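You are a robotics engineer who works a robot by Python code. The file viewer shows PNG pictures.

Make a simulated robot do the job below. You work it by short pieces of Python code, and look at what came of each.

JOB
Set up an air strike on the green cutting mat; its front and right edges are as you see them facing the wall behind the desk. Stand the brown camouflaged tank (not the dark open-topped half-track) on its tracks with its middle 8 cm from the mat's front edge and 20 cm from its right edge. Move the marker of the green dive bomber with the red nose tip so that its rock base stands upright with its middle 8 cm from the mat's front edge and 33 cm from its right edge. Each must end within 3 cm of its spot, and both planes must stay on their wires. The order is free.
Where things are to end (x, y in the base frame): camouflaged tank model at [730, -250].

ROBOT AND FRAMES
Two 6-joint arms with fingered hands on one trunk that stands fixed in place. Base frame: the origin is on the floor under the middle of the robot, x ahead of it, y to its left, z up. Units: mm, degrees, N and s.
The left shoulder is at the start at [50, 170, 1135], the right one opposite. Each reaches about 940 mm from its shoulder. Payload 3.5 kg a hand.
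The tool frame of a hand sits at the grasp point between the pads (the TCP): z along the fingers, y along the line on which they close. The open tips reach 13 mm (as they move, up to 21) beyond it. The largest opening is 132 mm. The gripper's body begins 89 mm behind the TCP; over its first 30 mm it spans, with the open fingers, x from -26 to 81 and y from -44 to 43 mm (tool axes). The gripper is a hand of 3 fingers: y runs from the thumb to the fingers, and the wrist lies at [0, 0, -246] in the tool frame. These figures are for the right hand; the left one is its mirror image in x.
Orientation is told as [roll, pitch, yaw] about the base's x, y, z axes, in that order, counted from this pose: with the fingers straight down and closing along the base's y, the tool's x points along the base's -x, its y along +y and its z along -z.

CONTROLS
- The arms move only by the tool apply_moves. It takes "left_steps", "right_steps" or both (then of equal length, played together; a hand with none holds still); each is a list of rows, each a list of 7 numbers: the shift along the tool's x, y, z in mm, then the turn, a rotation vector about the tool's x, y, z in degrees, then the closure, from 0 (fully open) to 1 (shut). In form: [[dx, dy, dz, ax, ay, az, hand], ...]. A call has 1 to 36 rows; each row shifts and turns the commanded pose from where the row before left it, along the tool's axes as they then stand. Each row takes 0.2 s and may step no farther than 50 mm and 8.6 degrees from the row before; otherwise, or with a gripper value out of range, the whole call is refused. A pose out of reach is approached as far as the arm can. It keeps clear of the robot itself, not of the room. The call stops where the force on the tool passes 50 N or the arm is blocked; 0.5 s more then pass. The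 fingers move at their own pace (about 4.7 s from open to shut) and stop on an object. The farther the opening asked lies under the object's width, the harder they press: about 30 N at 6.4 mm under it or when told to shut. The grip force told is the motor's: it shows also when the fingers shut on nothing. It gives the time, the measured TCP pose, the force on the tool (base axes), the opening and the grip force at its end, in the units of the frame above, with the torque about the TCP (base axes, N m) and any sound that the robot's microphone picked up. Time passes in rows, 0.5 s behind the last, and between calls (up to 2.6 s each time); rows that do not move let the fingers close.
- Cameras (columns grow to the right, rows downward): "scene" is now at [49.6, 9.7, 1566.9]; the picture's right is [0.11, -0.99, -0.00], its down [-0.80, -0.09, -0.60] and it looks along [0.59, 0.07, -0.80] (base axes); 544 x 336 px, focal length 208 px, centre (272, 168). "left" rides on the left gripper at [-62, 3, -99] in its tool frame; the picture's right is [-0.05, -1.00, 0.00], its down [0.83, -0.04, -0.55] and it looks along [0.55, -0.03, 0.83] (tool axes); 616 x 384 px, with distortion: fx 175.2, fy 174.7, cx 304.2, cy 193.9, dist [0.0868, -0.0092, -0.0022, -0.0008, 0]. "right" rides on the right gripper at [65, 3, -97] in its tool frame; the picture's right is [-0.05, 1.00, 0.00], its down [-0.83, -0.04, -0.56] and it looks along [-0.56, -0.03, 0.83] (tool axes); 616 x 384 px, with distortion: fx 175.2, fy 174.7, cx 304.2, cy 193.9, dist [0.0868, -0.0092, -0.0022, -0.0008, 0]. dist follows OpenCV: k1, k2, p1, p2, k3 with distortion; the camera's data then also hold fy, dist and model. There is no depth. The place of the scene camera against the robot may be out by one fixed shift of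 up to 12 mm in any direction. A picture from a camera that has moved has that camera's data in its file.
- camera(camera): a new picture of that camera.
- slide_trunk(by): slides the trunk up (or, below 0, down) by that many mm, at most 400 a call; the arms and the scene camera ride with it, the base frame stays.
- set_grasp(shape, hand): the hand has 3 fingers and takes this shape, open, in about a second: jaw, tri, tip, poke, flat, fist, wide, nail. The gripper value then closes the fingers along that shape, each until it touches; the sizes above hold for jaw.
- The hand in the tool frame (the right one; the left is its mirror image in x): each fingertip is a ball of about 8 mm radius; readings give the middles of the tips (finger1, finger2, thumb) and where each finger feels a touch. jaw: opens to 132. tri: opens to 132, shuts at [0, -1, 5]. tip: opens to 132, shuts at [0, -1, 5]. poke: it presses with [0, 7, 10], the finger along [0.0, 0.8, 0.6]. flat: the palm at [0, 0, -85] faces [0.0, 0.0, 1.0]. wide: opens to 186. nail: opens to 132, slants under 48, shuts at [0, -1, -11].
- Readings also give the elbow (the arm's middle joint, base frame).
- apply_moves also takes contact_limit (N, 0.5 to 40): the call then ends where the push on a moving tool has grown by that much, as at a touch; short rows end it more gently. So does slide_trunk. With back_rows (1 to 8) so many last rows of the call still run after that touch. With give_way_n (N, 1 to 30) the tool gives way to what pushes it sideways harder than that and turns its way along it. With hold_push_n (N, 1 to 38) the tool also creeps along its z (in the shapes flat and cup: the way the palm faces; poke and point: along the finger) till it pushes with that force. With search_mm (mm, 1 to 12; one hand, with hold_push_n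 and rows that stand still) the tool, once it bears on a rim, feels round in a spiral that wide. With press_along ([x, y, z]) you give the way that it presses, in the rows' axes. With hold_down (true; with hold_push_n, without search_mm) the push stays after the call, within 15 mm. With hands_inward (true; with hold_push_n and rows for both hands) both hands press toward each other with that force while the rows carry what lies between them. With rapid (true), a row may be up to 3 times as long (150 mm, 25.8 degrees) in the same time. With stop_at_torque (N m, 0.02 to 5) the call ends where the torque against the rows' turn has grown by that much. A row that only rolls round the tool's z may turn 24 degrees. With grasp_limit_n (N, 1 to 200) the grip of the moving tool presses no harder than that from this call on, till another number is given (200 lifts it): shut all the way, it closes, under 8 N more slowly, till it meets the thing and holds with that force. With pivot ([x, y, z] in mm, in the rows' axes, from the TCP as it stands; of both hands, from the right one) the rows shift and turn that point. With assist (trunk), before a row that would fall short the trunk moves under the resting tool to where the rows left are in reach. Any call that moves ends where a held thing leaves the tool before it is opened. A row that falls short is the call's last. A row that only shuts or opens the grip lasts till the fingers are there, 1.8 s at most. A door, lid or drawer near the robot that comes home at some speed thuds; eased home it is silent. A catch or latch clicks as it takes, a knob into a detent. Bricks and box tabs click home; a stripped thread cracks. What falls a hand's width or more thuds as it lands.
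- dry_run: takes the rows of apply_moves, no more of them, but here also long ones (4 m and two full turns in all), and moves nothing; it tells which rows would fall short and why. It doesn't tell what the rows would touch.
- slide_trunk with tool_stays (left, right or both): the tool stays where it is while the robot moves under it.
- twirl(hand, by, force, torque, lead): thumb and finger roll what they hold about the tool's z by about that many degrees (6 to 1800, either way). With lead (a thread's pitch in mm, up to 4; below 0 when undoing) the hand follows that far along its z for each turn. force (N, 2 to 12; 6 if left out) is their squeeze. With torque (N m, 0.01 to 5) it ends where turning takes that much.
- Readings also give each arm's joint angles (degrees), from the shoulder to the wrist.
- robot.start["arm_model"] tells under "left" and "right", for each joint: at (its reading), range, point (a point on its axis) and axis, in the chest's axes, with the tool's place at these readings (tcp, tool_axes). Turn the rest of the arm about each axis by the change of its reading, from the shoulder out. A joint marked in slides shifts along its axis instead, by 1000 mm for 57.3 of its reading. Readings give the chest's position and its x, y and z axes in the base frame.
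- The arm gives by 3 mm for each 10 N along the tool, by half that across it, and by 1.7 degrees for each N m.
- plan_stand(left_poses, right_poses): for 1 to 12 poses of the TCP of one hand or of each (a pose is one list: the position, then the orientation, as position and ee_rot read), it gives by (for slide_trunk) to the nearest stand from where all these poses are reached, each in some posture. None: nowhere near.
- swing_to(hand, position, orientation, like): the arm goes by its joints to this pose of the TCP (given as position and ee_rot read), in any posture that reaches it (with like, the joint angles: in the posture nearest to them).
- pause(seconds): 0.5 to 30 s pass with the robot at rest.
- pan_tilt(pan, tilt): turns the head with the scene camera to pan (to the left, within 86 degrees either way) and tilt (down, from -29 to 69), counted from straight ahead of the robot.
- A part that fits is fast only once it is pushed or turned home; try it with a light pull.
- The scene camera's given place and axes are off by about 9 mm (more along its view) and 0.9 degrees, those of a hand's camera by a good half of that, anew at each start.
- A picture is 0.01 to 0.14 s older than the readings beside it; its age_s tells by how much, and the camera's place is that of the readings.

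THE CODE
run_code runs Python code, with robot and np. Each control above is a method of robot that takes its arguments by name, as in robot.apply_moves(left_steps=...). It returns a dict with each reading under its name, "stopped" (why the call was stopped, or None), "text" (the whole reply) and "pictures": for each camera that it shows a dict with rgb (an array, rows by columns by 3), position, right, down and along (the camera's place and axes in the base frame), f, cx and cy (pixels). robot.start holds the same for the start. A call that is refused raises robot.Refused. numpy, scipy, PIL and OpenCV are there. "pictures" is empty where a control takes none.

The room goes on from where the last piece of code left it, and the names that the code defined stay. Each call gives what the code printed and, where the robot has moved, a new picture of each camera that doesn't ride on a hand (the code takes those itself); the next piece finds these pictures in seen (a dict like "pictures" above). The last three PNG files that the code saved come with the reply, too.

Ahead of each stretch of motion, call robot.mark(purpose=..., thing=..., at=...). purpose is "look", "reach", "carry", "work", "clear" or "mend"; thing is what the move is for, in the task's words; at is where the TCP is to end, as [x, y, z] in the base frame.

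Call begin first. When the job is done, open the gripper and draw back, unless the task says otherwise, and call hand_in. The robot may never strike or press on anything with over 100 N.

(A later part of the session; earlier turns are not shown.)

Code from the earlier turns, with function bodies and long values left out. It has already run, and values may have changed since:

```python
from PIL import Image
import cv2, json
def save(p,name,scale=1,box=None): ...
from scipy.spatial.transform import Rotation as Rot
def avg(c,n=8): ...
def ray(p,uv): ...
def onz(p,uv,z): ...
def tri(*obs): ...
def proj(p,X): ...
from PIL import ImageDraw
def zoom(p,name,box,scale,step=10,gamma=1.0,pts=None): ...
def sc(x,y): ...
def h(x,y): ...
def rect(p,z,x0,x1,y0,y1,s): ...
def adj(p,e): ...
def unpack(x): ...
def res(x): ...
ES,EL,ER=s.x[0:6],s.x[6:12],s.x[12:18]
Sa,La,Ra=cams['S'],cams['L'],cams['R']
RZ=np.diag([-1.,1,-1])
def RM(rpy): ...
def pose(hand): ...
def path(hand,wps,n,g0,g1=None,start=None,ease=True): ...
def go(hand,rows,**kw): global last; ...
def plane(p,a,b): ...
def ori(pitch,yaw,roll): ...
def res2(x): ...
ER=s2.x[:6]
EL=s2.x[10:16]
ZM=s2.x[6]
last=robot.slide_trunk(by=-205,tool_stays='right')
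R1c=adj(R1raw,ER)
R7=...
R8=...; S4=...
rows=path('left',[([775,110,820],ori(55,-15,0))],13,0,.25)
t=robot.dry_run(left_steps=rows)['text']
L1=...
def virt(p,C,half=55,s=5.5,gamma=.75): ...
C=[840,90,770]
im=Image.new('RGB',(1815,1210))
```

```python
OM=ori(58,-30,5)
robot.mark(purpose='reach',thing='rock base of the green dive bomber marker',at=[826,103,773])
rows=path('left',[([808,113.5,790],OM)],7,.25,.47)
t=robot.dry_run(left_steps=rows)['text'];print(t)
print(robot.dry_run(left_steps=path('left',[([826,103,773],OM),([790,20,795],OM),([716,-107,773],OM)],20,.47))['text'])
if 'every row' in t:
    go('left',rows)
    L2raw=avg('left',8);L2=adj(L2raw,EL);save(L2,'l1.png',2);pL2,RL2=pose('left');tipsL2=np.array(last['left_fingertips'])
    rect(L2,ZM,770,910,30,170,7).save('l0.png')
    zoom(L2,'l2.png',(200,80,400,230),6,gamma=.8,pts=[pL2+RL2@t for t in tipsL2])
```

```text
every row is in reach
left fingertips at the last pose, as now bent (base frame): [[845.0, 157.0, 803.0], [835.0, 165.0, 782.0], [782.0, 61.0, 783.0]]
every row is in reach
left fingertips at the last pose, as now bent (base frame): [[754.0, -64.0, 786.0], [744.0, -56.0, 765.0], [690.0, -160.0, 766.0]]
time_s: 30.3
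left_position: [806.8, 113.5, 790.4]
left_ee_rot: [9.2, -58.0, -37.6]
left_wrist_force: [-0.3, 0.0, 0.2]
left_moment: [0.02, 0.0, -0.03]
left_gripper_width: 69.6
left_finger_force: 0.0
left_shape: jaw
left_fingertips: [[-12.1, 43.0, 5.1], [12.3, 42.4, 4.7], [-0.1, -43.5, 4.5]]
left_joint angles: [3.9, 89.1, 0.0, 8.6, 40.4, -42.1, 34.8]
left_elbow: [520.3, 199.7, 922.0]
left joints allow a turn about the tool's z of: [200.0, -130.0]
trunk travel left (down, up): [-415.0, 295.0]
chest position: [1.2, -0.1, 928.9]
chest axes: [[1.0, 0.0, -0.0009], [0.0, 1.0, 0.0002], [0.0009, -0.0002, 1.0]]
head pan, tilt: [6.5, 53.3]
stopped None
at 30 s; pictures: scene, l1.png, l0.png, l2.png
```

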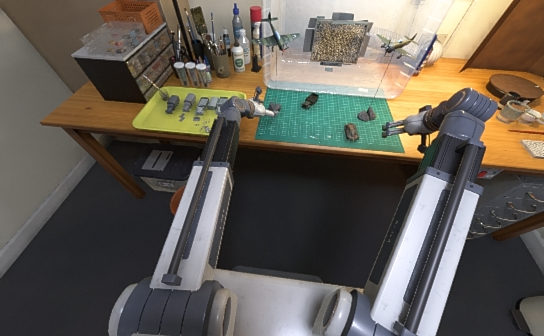

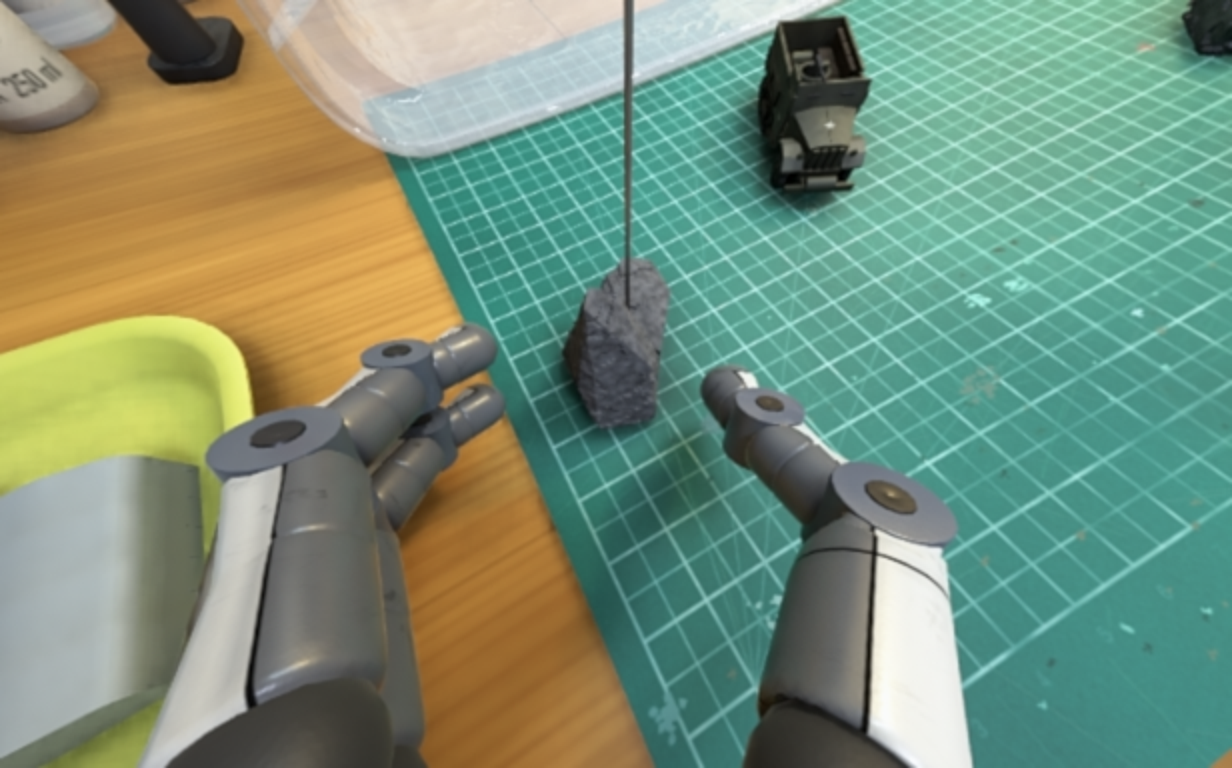

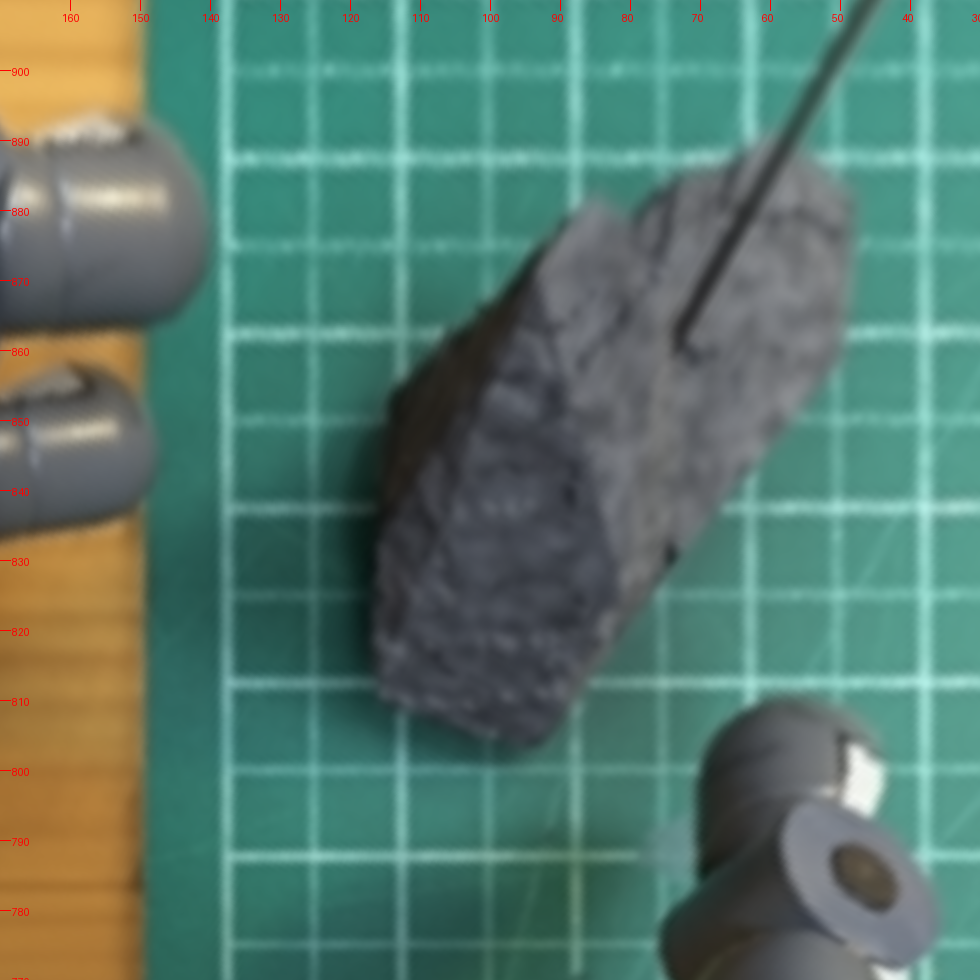

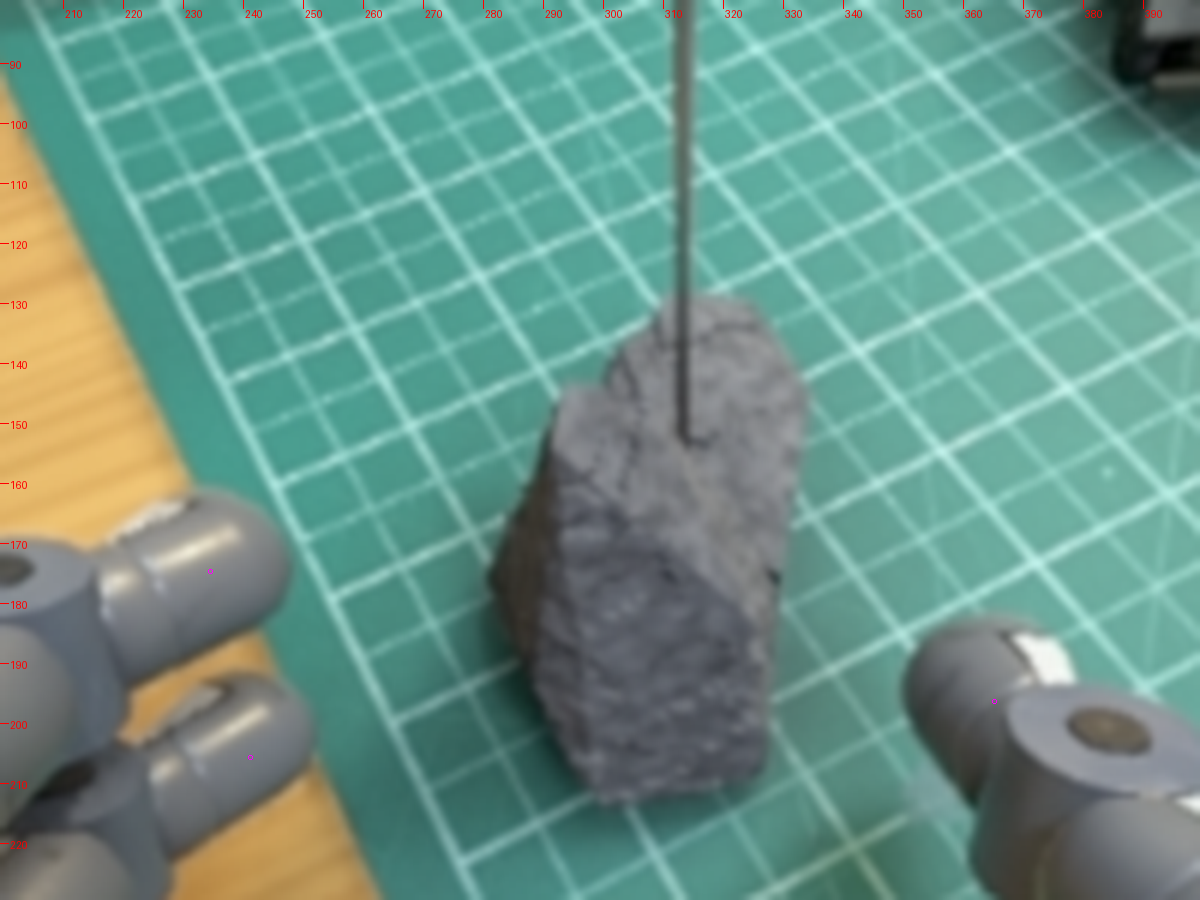

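```python
from scipy.ndimage import gaussian_filter as gf, median_filter
L1s=dict(L1);L1s['position']=L1['position']+[-.7,-1.9,0]
u_=np.array([np.cos(np.radians(-30)),np.sin(np.radians(-30)),0]);w_=np.array([-u_[1],u_[0],0]);C0=np.array([840,90,0.])
def sw(X): X=np.array(X);return np.array([(X-C0)@u_,(X-C0)@w_,X[2]-ZM]).round(1)
print('cams',sw(L1s['position']),sw(L2['position']),'tcp',sw(pL2))
us=np.arange(275,340,.5);vs=np.arange(122,220,.5)
D=np.array([[ray(L2,(u,v))[1] for u in us] for v in vs])
def samp(p,u,v): return cv2.remap(np.asarray(p['rgb']).astype(np.float32),u.astype(np.float32),v.astype(np.float32),cv2.INTER_CUBIC)
U,V=np.meshgrid(us,vs);A=samp(L2,U,V);Ag=A.mean(2)
zs=np.arange(748,812,1.);sco=[]
for z in zs:
    X=L2['position']+D*((z-L2['position'][2])/D[...,2])[...,None]
    uv=proj(L1s,X);B=samp(L1s,uv[0],uv[1]).mean(2)
    a=Ag-gf(Ag,4);b=B-gf(B,4)
    sco.append(gf(gf(a*b,3.5)/np.sqrt(gf(a*a,3.5)*gf(b*b,3.5)+1e-3),2))
sco=gf(np.array(sco),(1.5,0,0));Z=zs[sco.argmax(0)];Q=sco.max(0)
X=L2['position']+D*((Z-L2['position'][2])/D[...,2])[...,None]
im=Image.fromarray((np.clip(A/255,0,1)**.7*255).astype(np.uint8)).resize((len(us)*7,len(vs)*7),Image.BICUBIC);d=ImageDraw.Draw(im)
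for i in range(6,len(vs),8):
    for j in range(6,len(us),9):
        if A[i,j,1]-A[i,j,0]<12 and Q[i,j]>.45:
            s_=sw(X[i,j]);d.ellipse([j*7,i*7,j*7+3,i*7+3],fill='red');d.text((j*7-24,i*7+4),'%d,%d,%d'%tuple(np.round(s_)),fill='yellow')
im.save('l2.png')
for n,a,b in [('wire',(306.5,147),(313.5,152.5)),('notch',(314,167),(328.3,175.3)),('peak',(290,135.5),(295.5,143.5)),('leftcorner',(279,157),(281,176))]:
    print(n,sw(tri((L1s,a),(L2,b))[0]))
```

```text
cams [-106.3  -28.4  180.4] [-87.2  -4.  145.2] tcp [-40.5   3.8  39.1]
wire [ 4.2 -3.9 28.3]
notch [ -7.6 -16.9  12.9]
peak [-11.2   7.6  57.9]
leftcorner [-0.5 27.3  0.5]
at 30 s; pictures: l2.png
```

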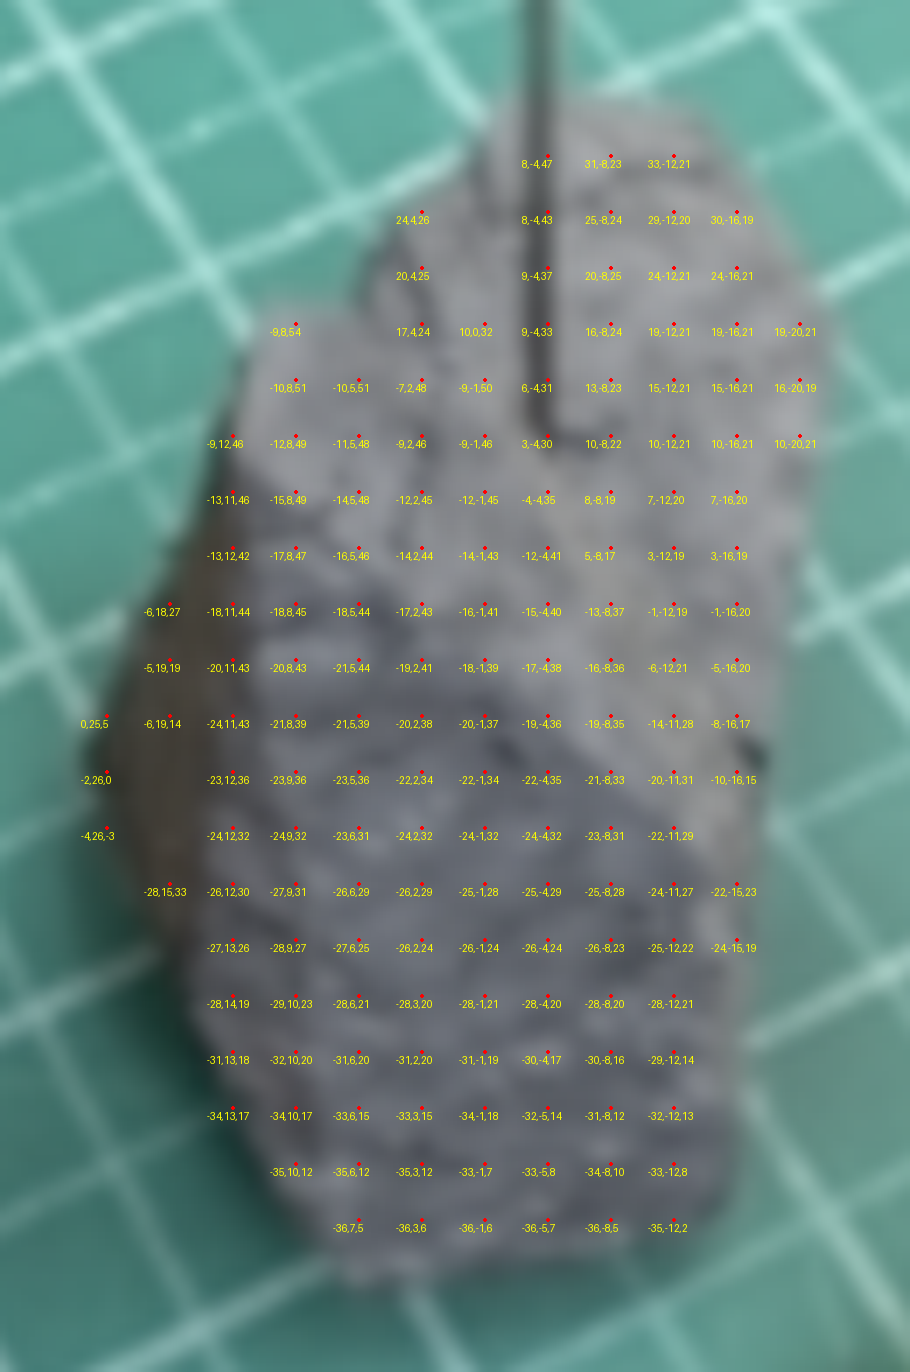

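```python
OM=ori(58,-26,8.5)
robot.mark(purpose='reach',thing='rock base of the green dive bomber marker',at=[826.5,99.5,771])
go('left',path('left',[([826.5,99.5,771],OM)],7,.47,.54,ease=False),contact_limit=4)
p,R=pose('left');print(sw(p),[sw(p+R@t) for t in np.array(last['left_fingertips'])])
L3=adj(avg('left',4),EL);zoom(L3,'l2.png',(200,80,400,250),6,gamma=.8)
```

```text
time_s: 32.2
left_position: [827.7, 99.6, 770.6]
left_ee_rot: [15.8, -57.0, -39.6]
left_wrist_force: [-0.5, 0.5, 1.7]
left_moment: [-0.07, -0.01, -0.05]
left_gripper_width: 60.6
left_finger_force: 0.1
left_shape: jaw
left_fingertips: [[-12.6, 37.9, 5.3], [11.5, 38.3, 5.0], [-0.6, -39.0, 3.5]]
left_touch: [-, -, [4.9, -43.8, 14.7]]
left_joint angles: [0.4, 87.2, 0.0, 9.2, 32.7, -35.0, 40.7]
left_elbow: [530.8, 173.8, 906.6]
left joints allow a turn about the tool's z of: [210.0, -130.0]
trunk travel left (down, up): [-415.0, 295.0]
chest position: [1.0, -0.1, 929.0]
chest axes: [[1.0, 0.0, -0.0008], [0.0, 1.0, 0.0002], [0.0008, -0.0002, 1.0]]
head pan, tilt: [6.5, 53.3]
stopped None
[-15.5   2.2  19.3] [array([-6.7, 39.1, 32.7]), array([-19.9,  41.7,  12.7]), array([ -9.7, -35.9,  12.2])]
at 32 s; pictures: scene, l2.png
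```

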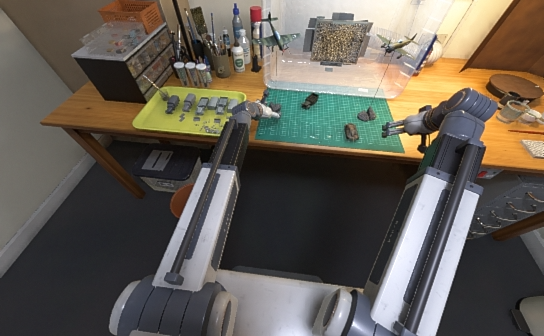

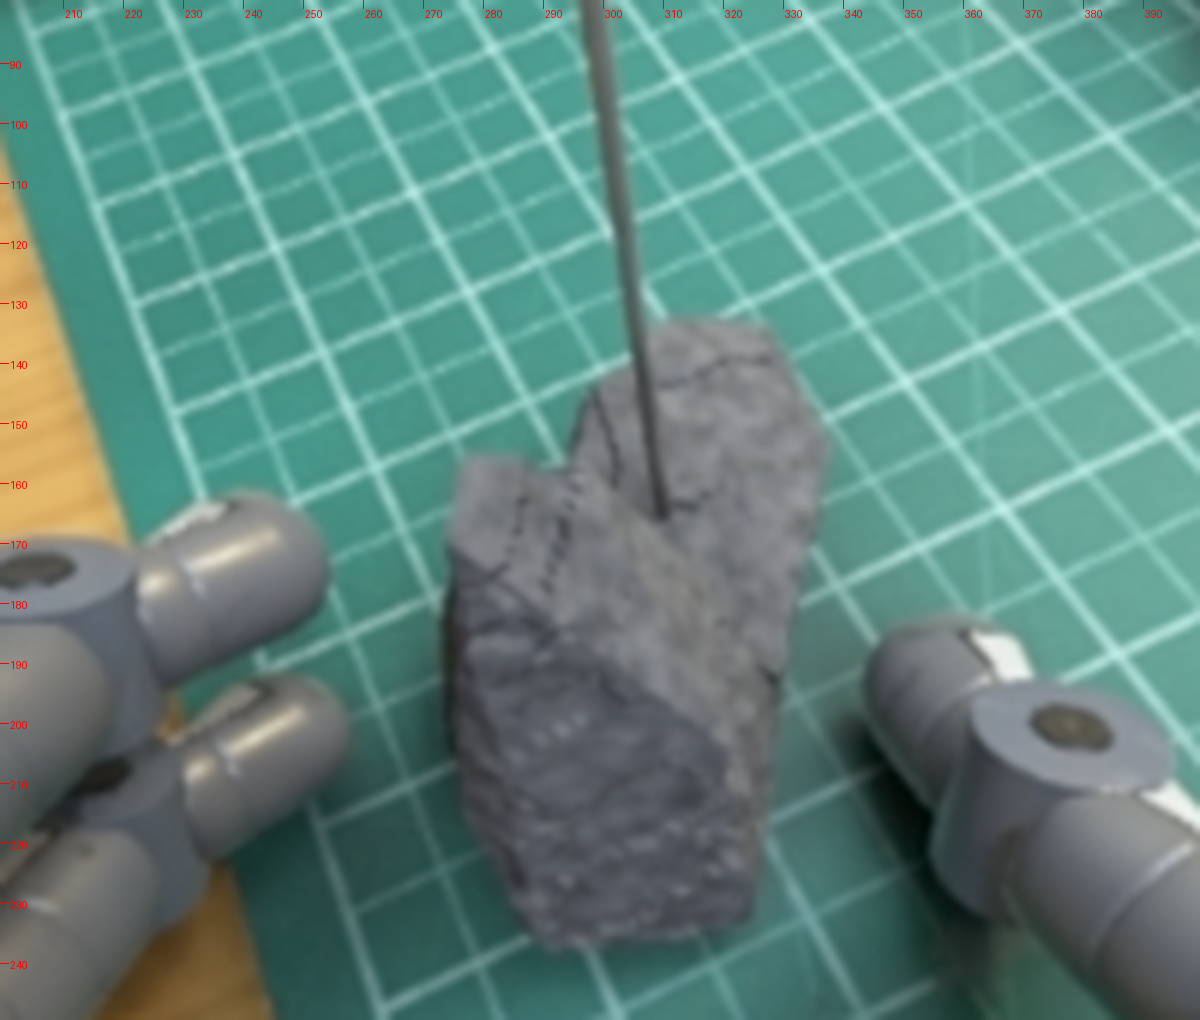

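```python
def wire_dir(pl,ps):
    pass
robot.mark(purpose='reach',thing='rock base of the green dive bomber marker',at=[827.5,99.5,771.5])
p,R=pose('left');d=R.T@np.array([0,0,1.0])
go('left',[[*map(float,d),0,0,0,.58],[0,0,0,0,0,0,1],[0,0,0,0,0,0,1],[0,0,0,0,0,0,1]],grasp_limit_n=7)
p,R=pose('left');print(sw(p),[sw(p+R@t) for t in np.array(last['left_fingertips'])])
L4=adj(avg('left',4),EL);zoom(L4,'l2.png',(200,80,400,250),6,gamma=.8)
S6=adj(avg('scene',4),ES);zoom(S6,'s0.png',(235,0,335,130),7)
```

```text
time_s: 34.4
left_position: [828.2, 99.0, 771.1]
left_ee_rot: [15.9, -57.0, -39.6]
left_wrist_force: [0.6, -0.6, 0.0]
left_mean force: [0.17, 0.25, 0.21]
left_moment: [-0.01, 0.02, -0.01]
left_gripper_width: 37.7
left_finger_force: 5.3
left_shape: jaw
left_fingertips: [[-12.0, 24.0, 4.4], [11.9, 25.1, 5.5], [-0.5, -29.5, 4.3]]
left_touch: [[-9.7, 17.7, 4.9], [8.9, 18.3, 6.3], [1.7, -22.0, 4.2]]
left_joint angles: [0.4, 87.2, 0.0, 9.3, 32.5, -35.1, 40.9]
left_elbow: [531.3, 172.2, 906.5]
left joints allow a turn about the tool's z of: [210.0, -130.0]
trunk travel left (down, up): [-415.0, 295.0]
chest position: [1.2, -0.1, 928.9]
chest axes: [[1.0, 0.0, -0.001], [0.0, 1.0, 0.0003], [0.001, -0.0003, 1.0]]
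head pan, tilt: [6.5, 53.3]
stopped None
[-14.7   1.9  19.8] [array([-6.2, 25.1, 31.1]), array([-18.1,  28.5,  10.7]), array([ -8.9, -26.7,  13.5])]
at 34 s; pictures: scene, l2.png, s0.png
```

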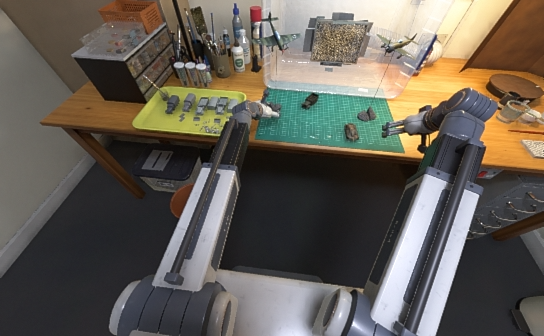

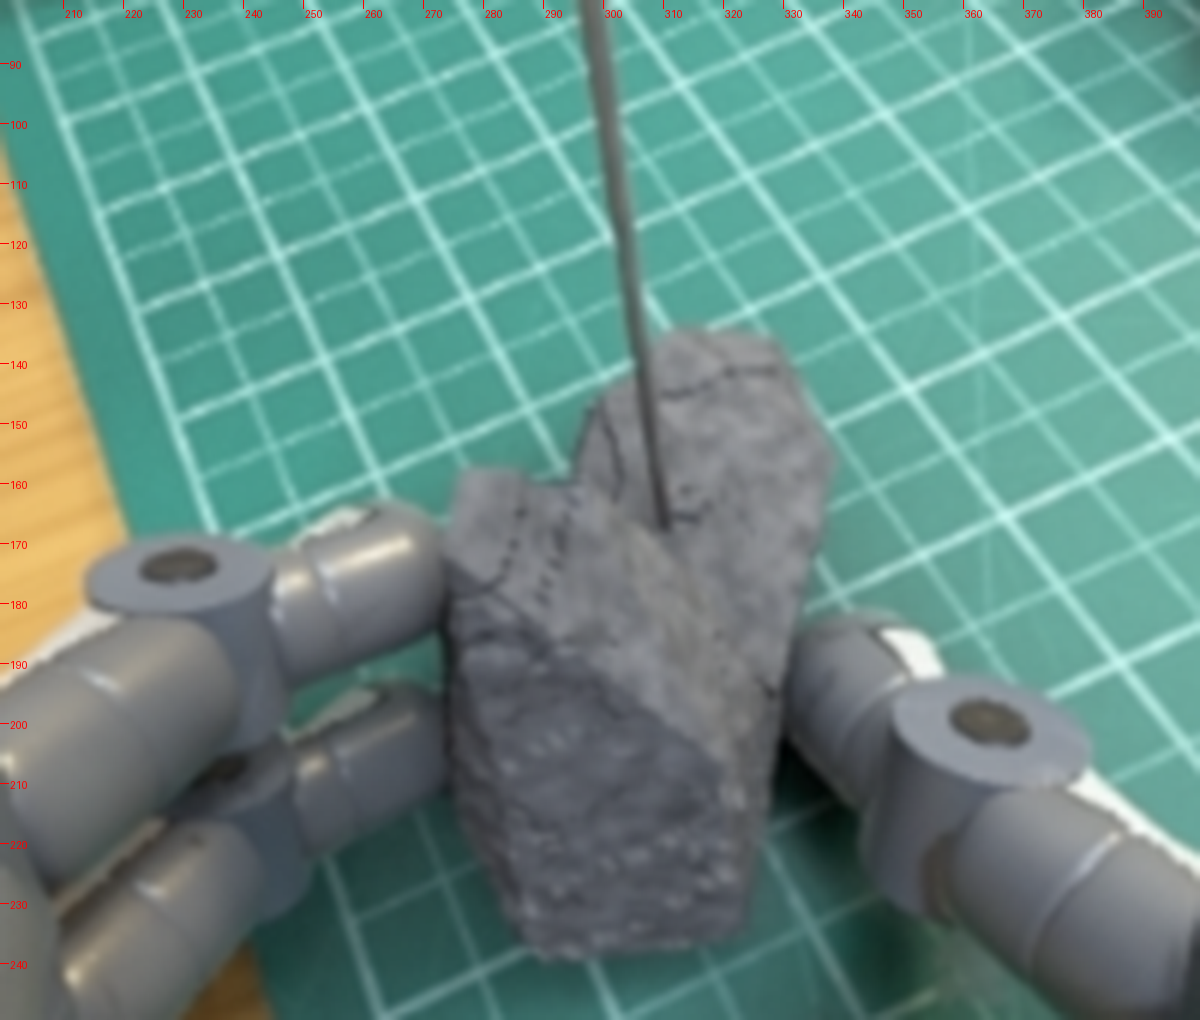

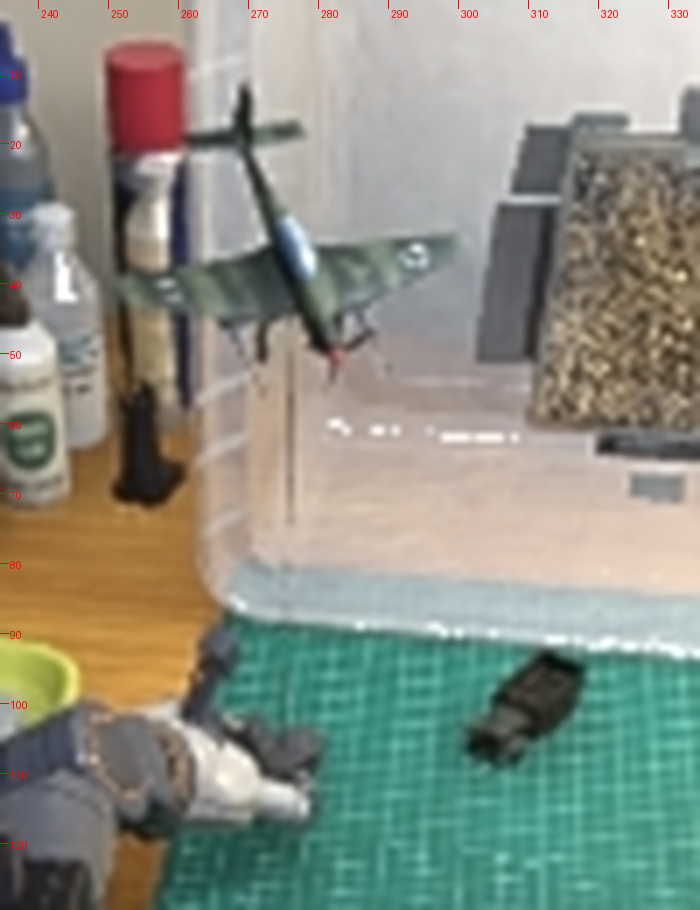

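```python
OM=last['left_ee_rot'];pG,RG=pose('left')
rockC=np.array([840.,88.]);goal=np.r_[np.array([730,-120])+pG[:2]-rockC,pG[2]];print(goal)
robot.mark(purpose='carry',thing='marker of the green dive bomber',at=[float(x) for x in goal])
rows=[[0,0,0,0,0,0,1]]*3+path('left',[(pG+[-1,-1,10],OM)],6,1)
go('left',rows,grasp_limit_n=18)
L5=adj(avg('left',4),EL);zoom(L5,'l2.png',(200,80,400,250),6,gamma=.8)
S6=adj(avg('scene',4),ES);zoom(S6,'s0.png',(235,0,335,130),7)
```

```text
[ 718.2 -109.   771.1]
time_s: 36.7
left_position: [826.9, 98.9, 781.2]
left_ee_rot: [15.9, -56.9, -39.7]
left_wrist_force: [0.3, 0.2, -1.0]
left_moment: [0.03, 0.06, 0.0]
left_gripper_width: 35.3
left_finger_force: 18.3
left_shape: jaw
left_fingertips: [[-11.5, 21.0, 4.8], [11.7, 23.9, 4.3], [-0.3, -27.3, 4.0]]
left_touch: [[-10.2, 16.7, 4.7], [9.4, 19.2, 5.2], [0.5, -22.8, 4.6]]
left_joint angles: [0.3, 88.2, 0.0, 9.1, 31.6, -35.9, 41.9]
left_elbow: [525.5, 172.2, 912.7]
left joints allow a turn about the tool's z of: [210.0, -130.0]
trunk travel left (down, up): [-415.0, 295.0]
chest position: [1.3, -0.1, 928.9]
chest axes: [[1.0, 0.0, -0.0011], [0.0, 1.0, 0.0002], [0.0011, -0.0002, 1.0]]
head pan, tilt: [6.5, 53.3]
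stopped None
at 37 s; pictures: scene, l2.png, s0.png
```

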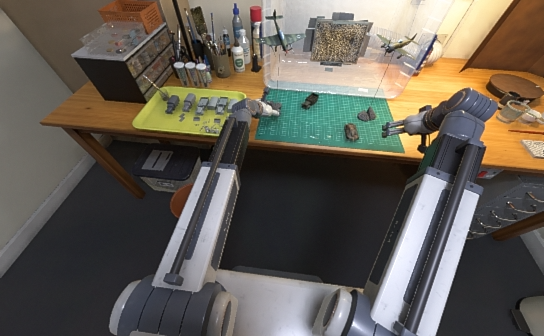

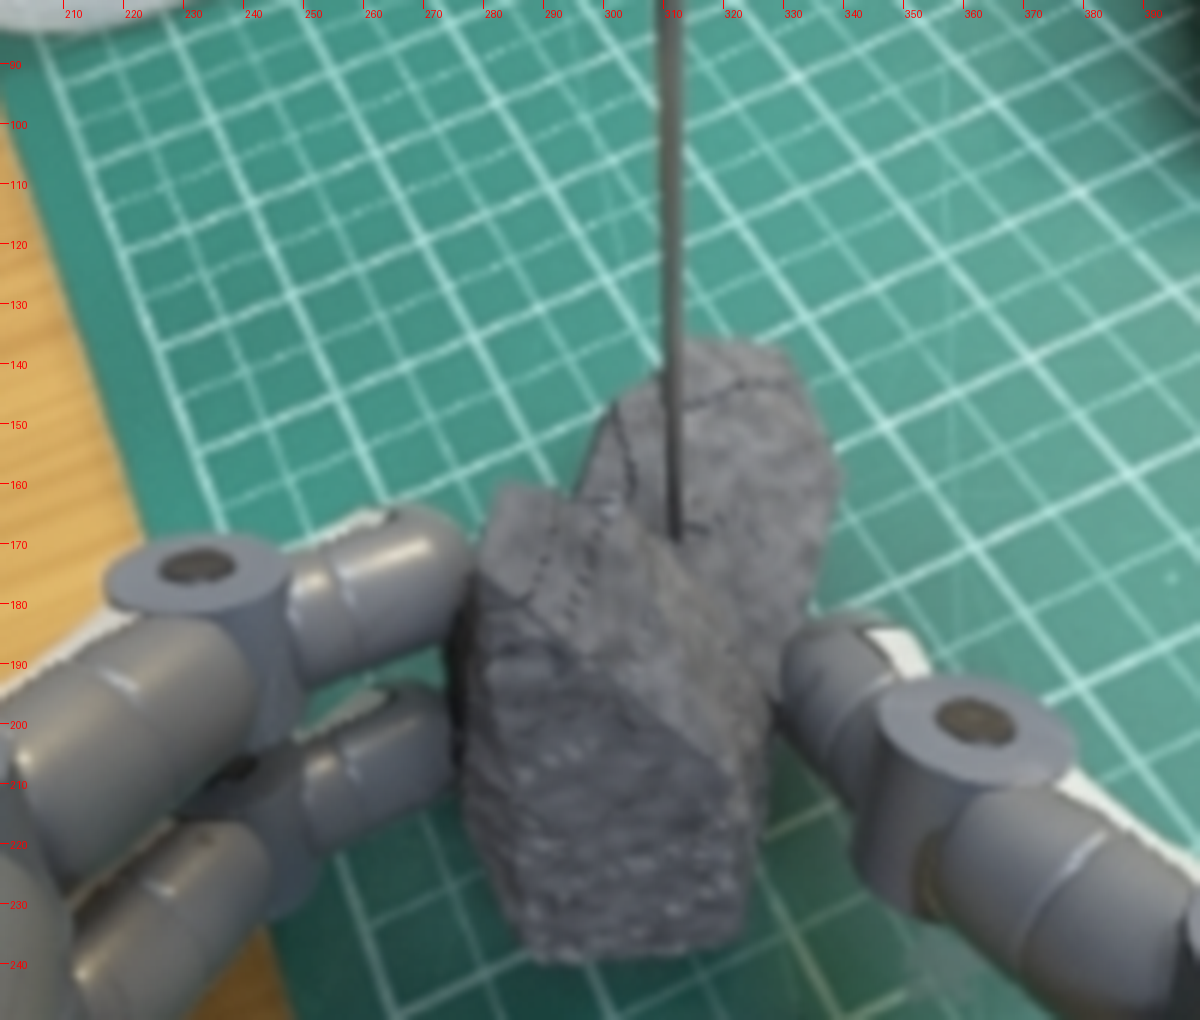

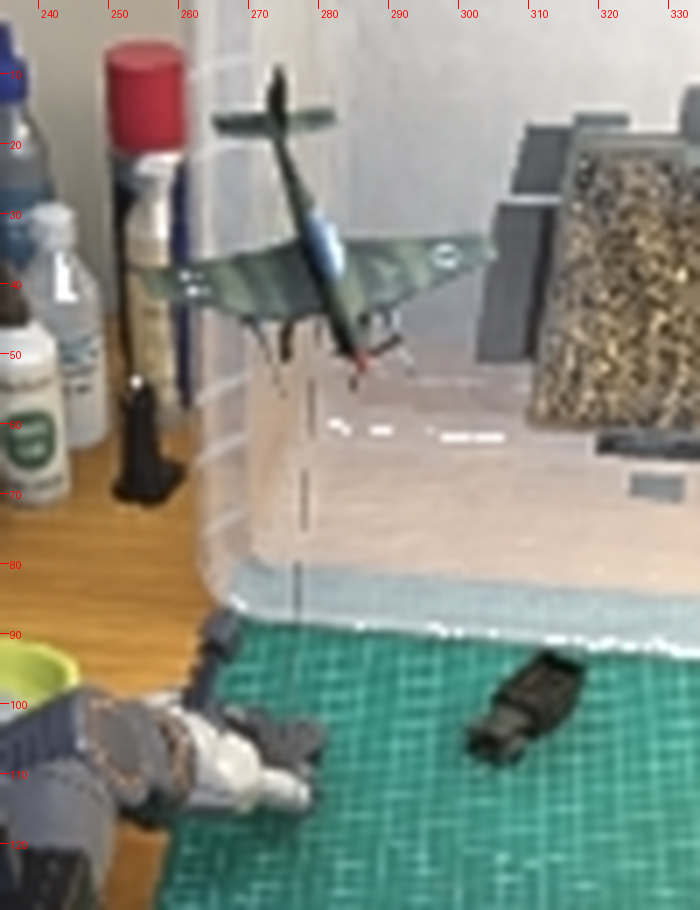

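```python
can0=tri((Sa,(275,89)),(S4,(276.7,35)))[0]
c0=onz(S4,(276.7,35),can0[2]);c1=onz(S6,(281,34.7),can0[2]+9.5)
p,R=pose('left');print(c0,c1,(c1-c0)-(p-pG))
def wirefit(pc,u0,u1,rows=range(5,120,5)):
    g=pc['rgb'];pts=[]
    for v in rows:
        seg=g[v-1:v+2,u0:u1].mean(0);s=gf(seg[:,1]+seg[:,2]-1.0*seg[:,0],2.0)
        pts.append((u0+s.argmin(),v))
    pts=np.array(pts,float);k=np.polyfit(pts[:,1],pts[:,0],1)
    ok=np.abs(np.polyval(k,pts[:,1])-pts[:,0])<3;k=np.polyfit(pts[ok,1],pts[ok,0],1)
    return k,ok.sum(),plane(pc,(np.polyval(k,10),10),(np.polyval(k,120),120))
for n,pc in (('before',L3),('now',L5)):
    k,m,(nn,o)=wirefit(pc,270,330);print(n,k,m,nn,np.degrees(np.arcsin(nn[2])))
im=Image.new('RGB',(1232,768))
im.paste(Image.fromarray(L4['rgb'].astype(np.uint8)).crop((154,0,462,384)).resize((616,768),Image.BICUBIC),(0,0))
im.paste(Image.fromarray(L5['rgb'].astype(np.uint8)).crop((154,0,462,384)).resize((616,768),Image.BICUBIC),(616,0));im.save('l0.png')
```

```text
[ 837.76   85.73 1070.8 ] [ 816.58   69.31 1080.3 ] [-19.88 -16.33  -0.6 ]
before [  0.14 287.09] 23 [ 0.32  0.95 -0.  ] -0.08403373807386891
now [  0.01 309.74] 23 [0.42 0.91 0.06] 3.4450538460811195
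at 37 s; pictures: l0.png
```

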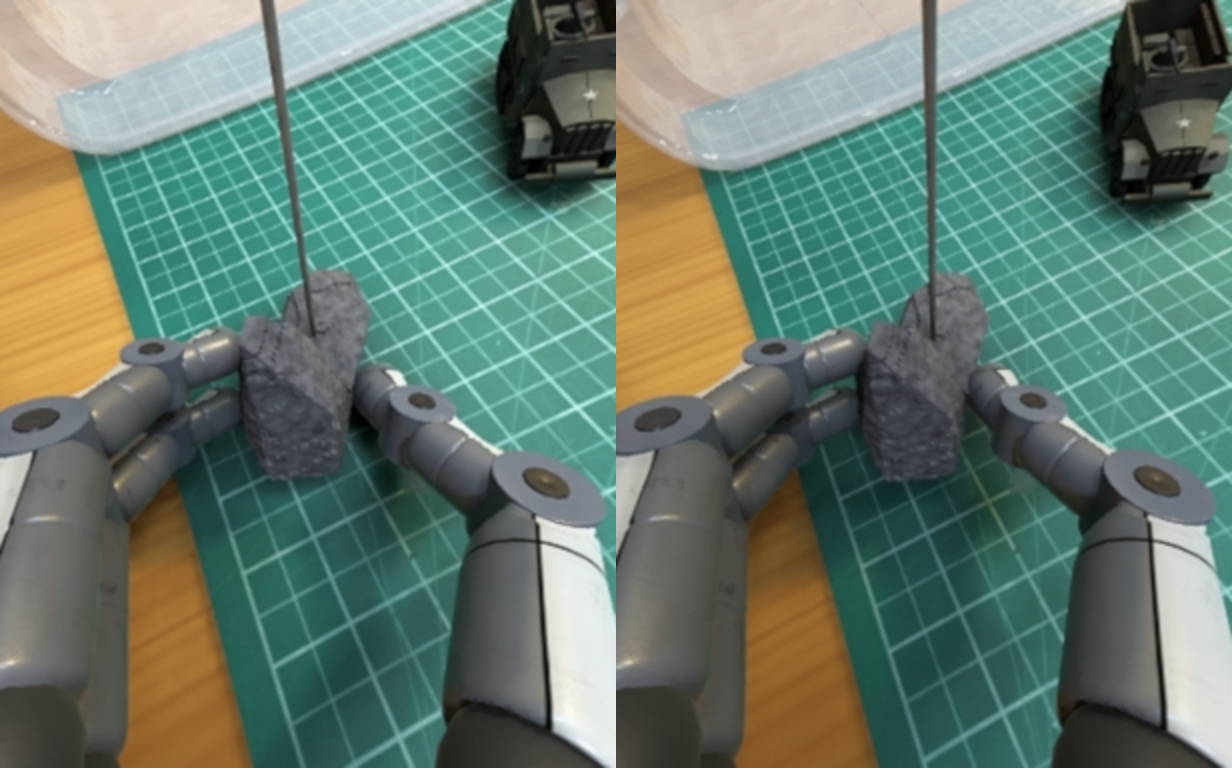

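```python
def righted(R,dx,dy):
    v=np.array([dx,dy,305.]);v/=np.linalg.norm(v);ax=np.cross(v,[0,0,1])
    Rn=Rot.from_rotvec(ax).as_matrix()@R
    return Rot.from_matrix(Rn@RZ).as_euler('xyz',degrees=True)
p,R=pose('left');OM2=righted(R,-15,-15.5);print(OM2)
robot.mark(purpose='carry',thing='marker of the green dive bomber',at=[718,-109,771])
rows=path('left',[([775,10,789],righted(R,-10,-10.5)),([718,-109,779],OM2)],20,1)
t=robot.dry_run(left_steps=rows)['text'];print(t)
if 'every row' in t:
    go('left',rows)
    L6=adj(avg('left',4),EL);save(L6,'l1.png',2)
    S7=adj(avg('scene',6),ES);zoom(S7,'s0.png',(280,10,430,160),7)
    R9=adj(avg('right',6),ER);save(R9,'r1.png',2)
    k,m,(nn,o)=wirefit(L6,280,340);print(k,m,nn,np.degrees(np.arcsin(nn[2])))
```

```text
[  8.61 -56.38 -33.61]
every row is in reach
left fingertips at the last pose, as now bent (base frame): [[737.0, -95.0, 787.0], [727.0, -86.0, 768.0], [709.0, -136.0, 774.0]]
time_s: 41.2
left_position: [718.1, -109.2, 778.5]
left_ee_rot: [8.5, -56.2, -33.2]
left_wrist_force: [0.5, -0.5, -1.0]
left_moment: [0.02, 0.0, -0.03]
left_gripper_width: 34.5
left_finger_force: 18.0
left_shape: jaw
left_fingertips: [[-11.5, 21.0, 4.8], [12.2, 23.1, 5.7], [-0.3, -27.3, 4.0]]
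left_touch: [[-9.6, 16.1, 6.2], [9.9, 17.7, 6.7], [1.2, -22.3, 5.5]]
left_joint angles: [-22.6, 88.4, 0.0, 5.6, 0.8, -31.7, 83.4]
left_elbow: [433.9, 10.0, 919.8]
left joints allow a turn about the tool's z of: [250.0, -90.0]
trunk travel left (down, up): [-415.0, 295.0]
chest position: [1.2, -0.4, 928.9]
chest axes: [[1.0, 0.0, -0.001], [0.0, 1.0, 0.0005], [0.001, -0.0005, 1.0]]
head pan, tilt: [6.5, 53.3]
stopped None
[  0.01 309.68] 23 [ 0.42  0.91 -0.01] -0.43930820597641534
at 41 s; pictures: scene, l1.png, s0.png, r1.png
```

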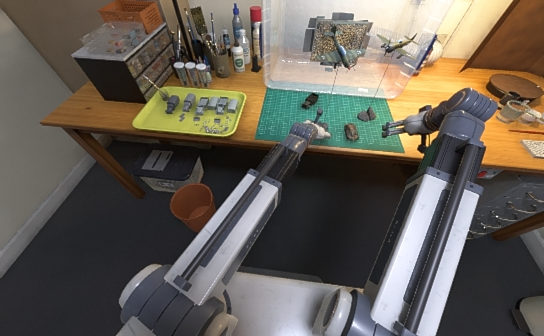

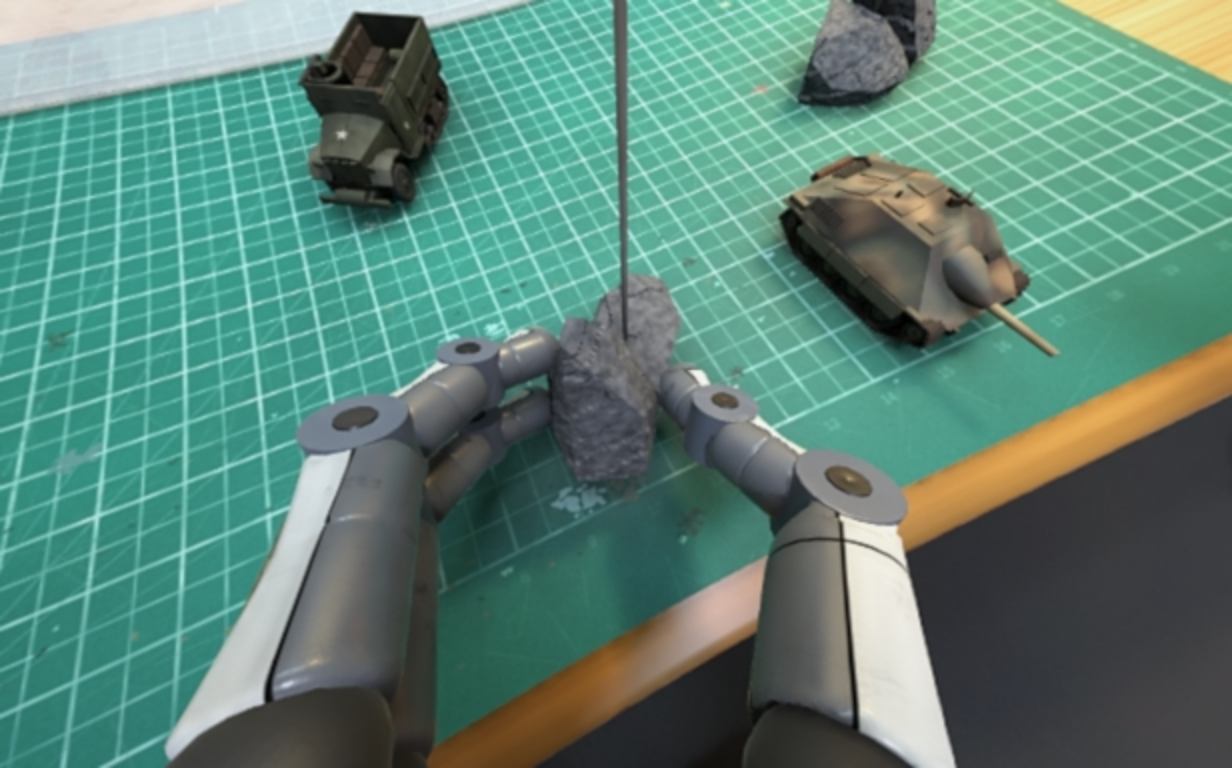

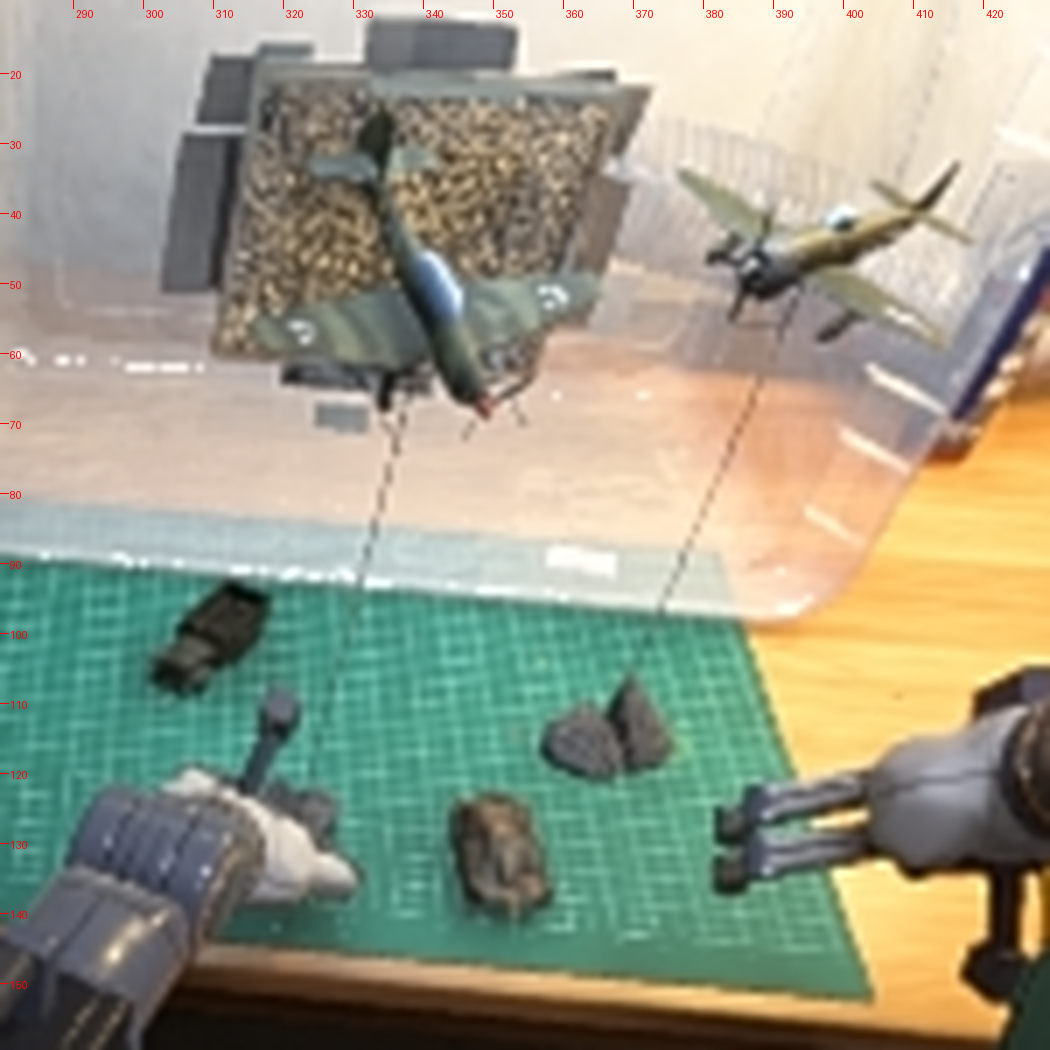

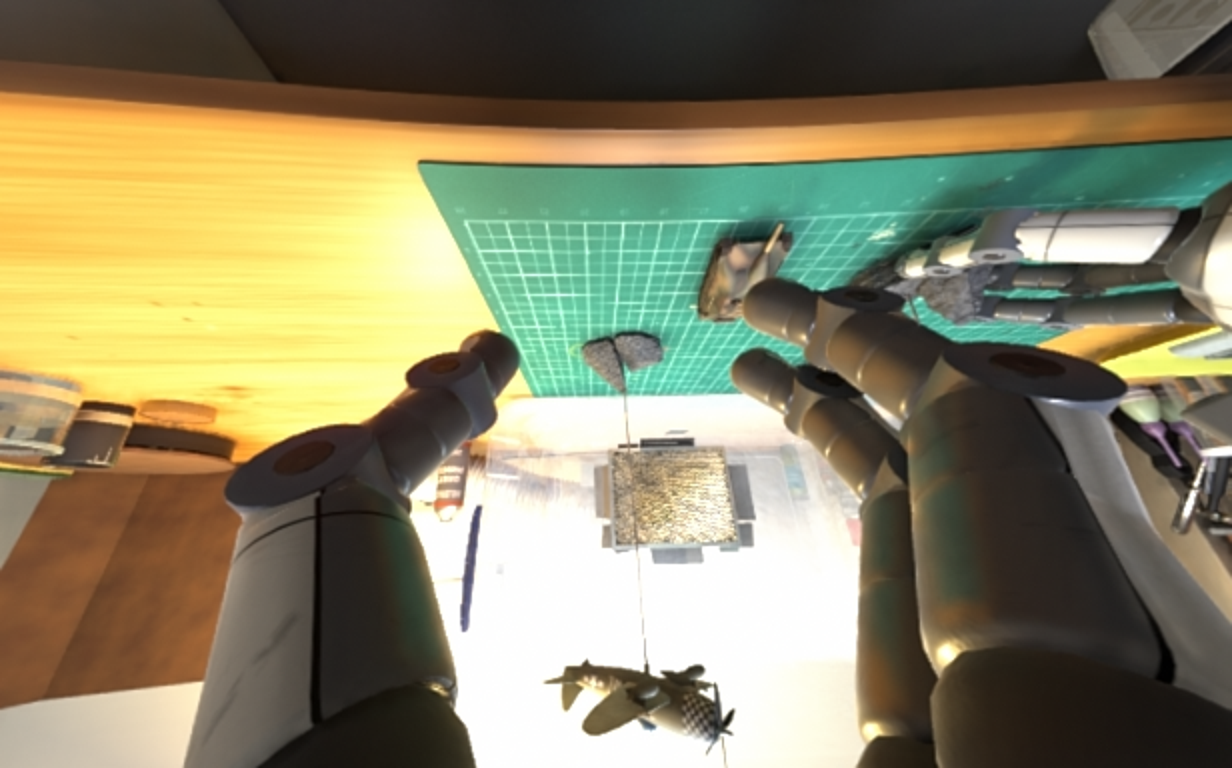

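```python
p,R=pose('left')
print('plane offset',onz(S7,(348.8,67.8),1040.3+p[2]-pG[2])-onz(S4,(283,50.7),1040.3)-(p-pG), onz(S7,(342.2,50),1070.8+p[2]-pG[2])-c0-(p-pG))
robot.mark(purpose='carry',thing='marker of the green dive bomber',at=[718,-109,771])
go('left',path('left',[([p[0],p[1],769],last['left_ee_rot'])],9,1,ease=False),contact_limit=2.5)
L7=adj(avg('left',4),EL);zoom(L7,'l2.png',(200,80,400,250),6,gamma=.8)
k,m,(nn,o)=wirefit(L7,280,340);print(k,m,nn,np.degrees(np.arcsin(nn[2])))
R10=adj(avg('right',4),ER);virt(R10,[725,-115,770],60,7).save('r1.png')
```

```text
plane offset [ 7.12 -0.76 -0.  ] [ 7.37 -3.54 -0.  ]
time_s: 43.3
left_position: [719.2, -110.6, 773.3]
left_ee_rot: [8.6, -56.3, -33.3]
left_wrist_force: [-0.7, 1.2, -0.8]
left_moment: [0.0, 0.02, 0.0]
left_gripper_width: 34.5
left_finger_force: 18.2
left_shape: jaw
left_fingertips: [[-11.5, 21.0, 4.8], [12.2, 23.1, 5.7], [-0.3, -27.3, 4.0]]
left_touch: [[-9.9, 15.9, 4.9], [9.6, 18.1, 5.5], [0.4, -21.9, 5.4]]
left_joint angles: [-22.6, 87.8, 0.0, 5.6, 0.7, -31.0, 83.5]
left_elbow: [435.7, 9.1, 913.1]
left joints allow a turn about the tool's z of: [250.0, -90.0]
trunk travel left (down, up): [-415.0, 295.0]
chest position: [1.1, -0.3, 928.9]
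chest axes: [[1.0, 0.0, -0.0009], [0.0, 1.0, 0.0005], [0.0009, -0.0005, 1.0]]
head pan, tilt: [6.5, 53.3]
stopped in row 8 (left hand): the force on the tool changed by as much as was asked; the commanded pose now lies on the row's line, as far along as the tool got
stopped stopped in row 8 (left hand): the force on the tool changed by as much as was asked; the commanded pose now lies on the row's line, as far along as the tool got
[  0.01 310.25] 23 [ 0.42  0.91 -0.  ] -0.20141848575011723
at 43 s; pictures: scene, l2.png, r1.png
```

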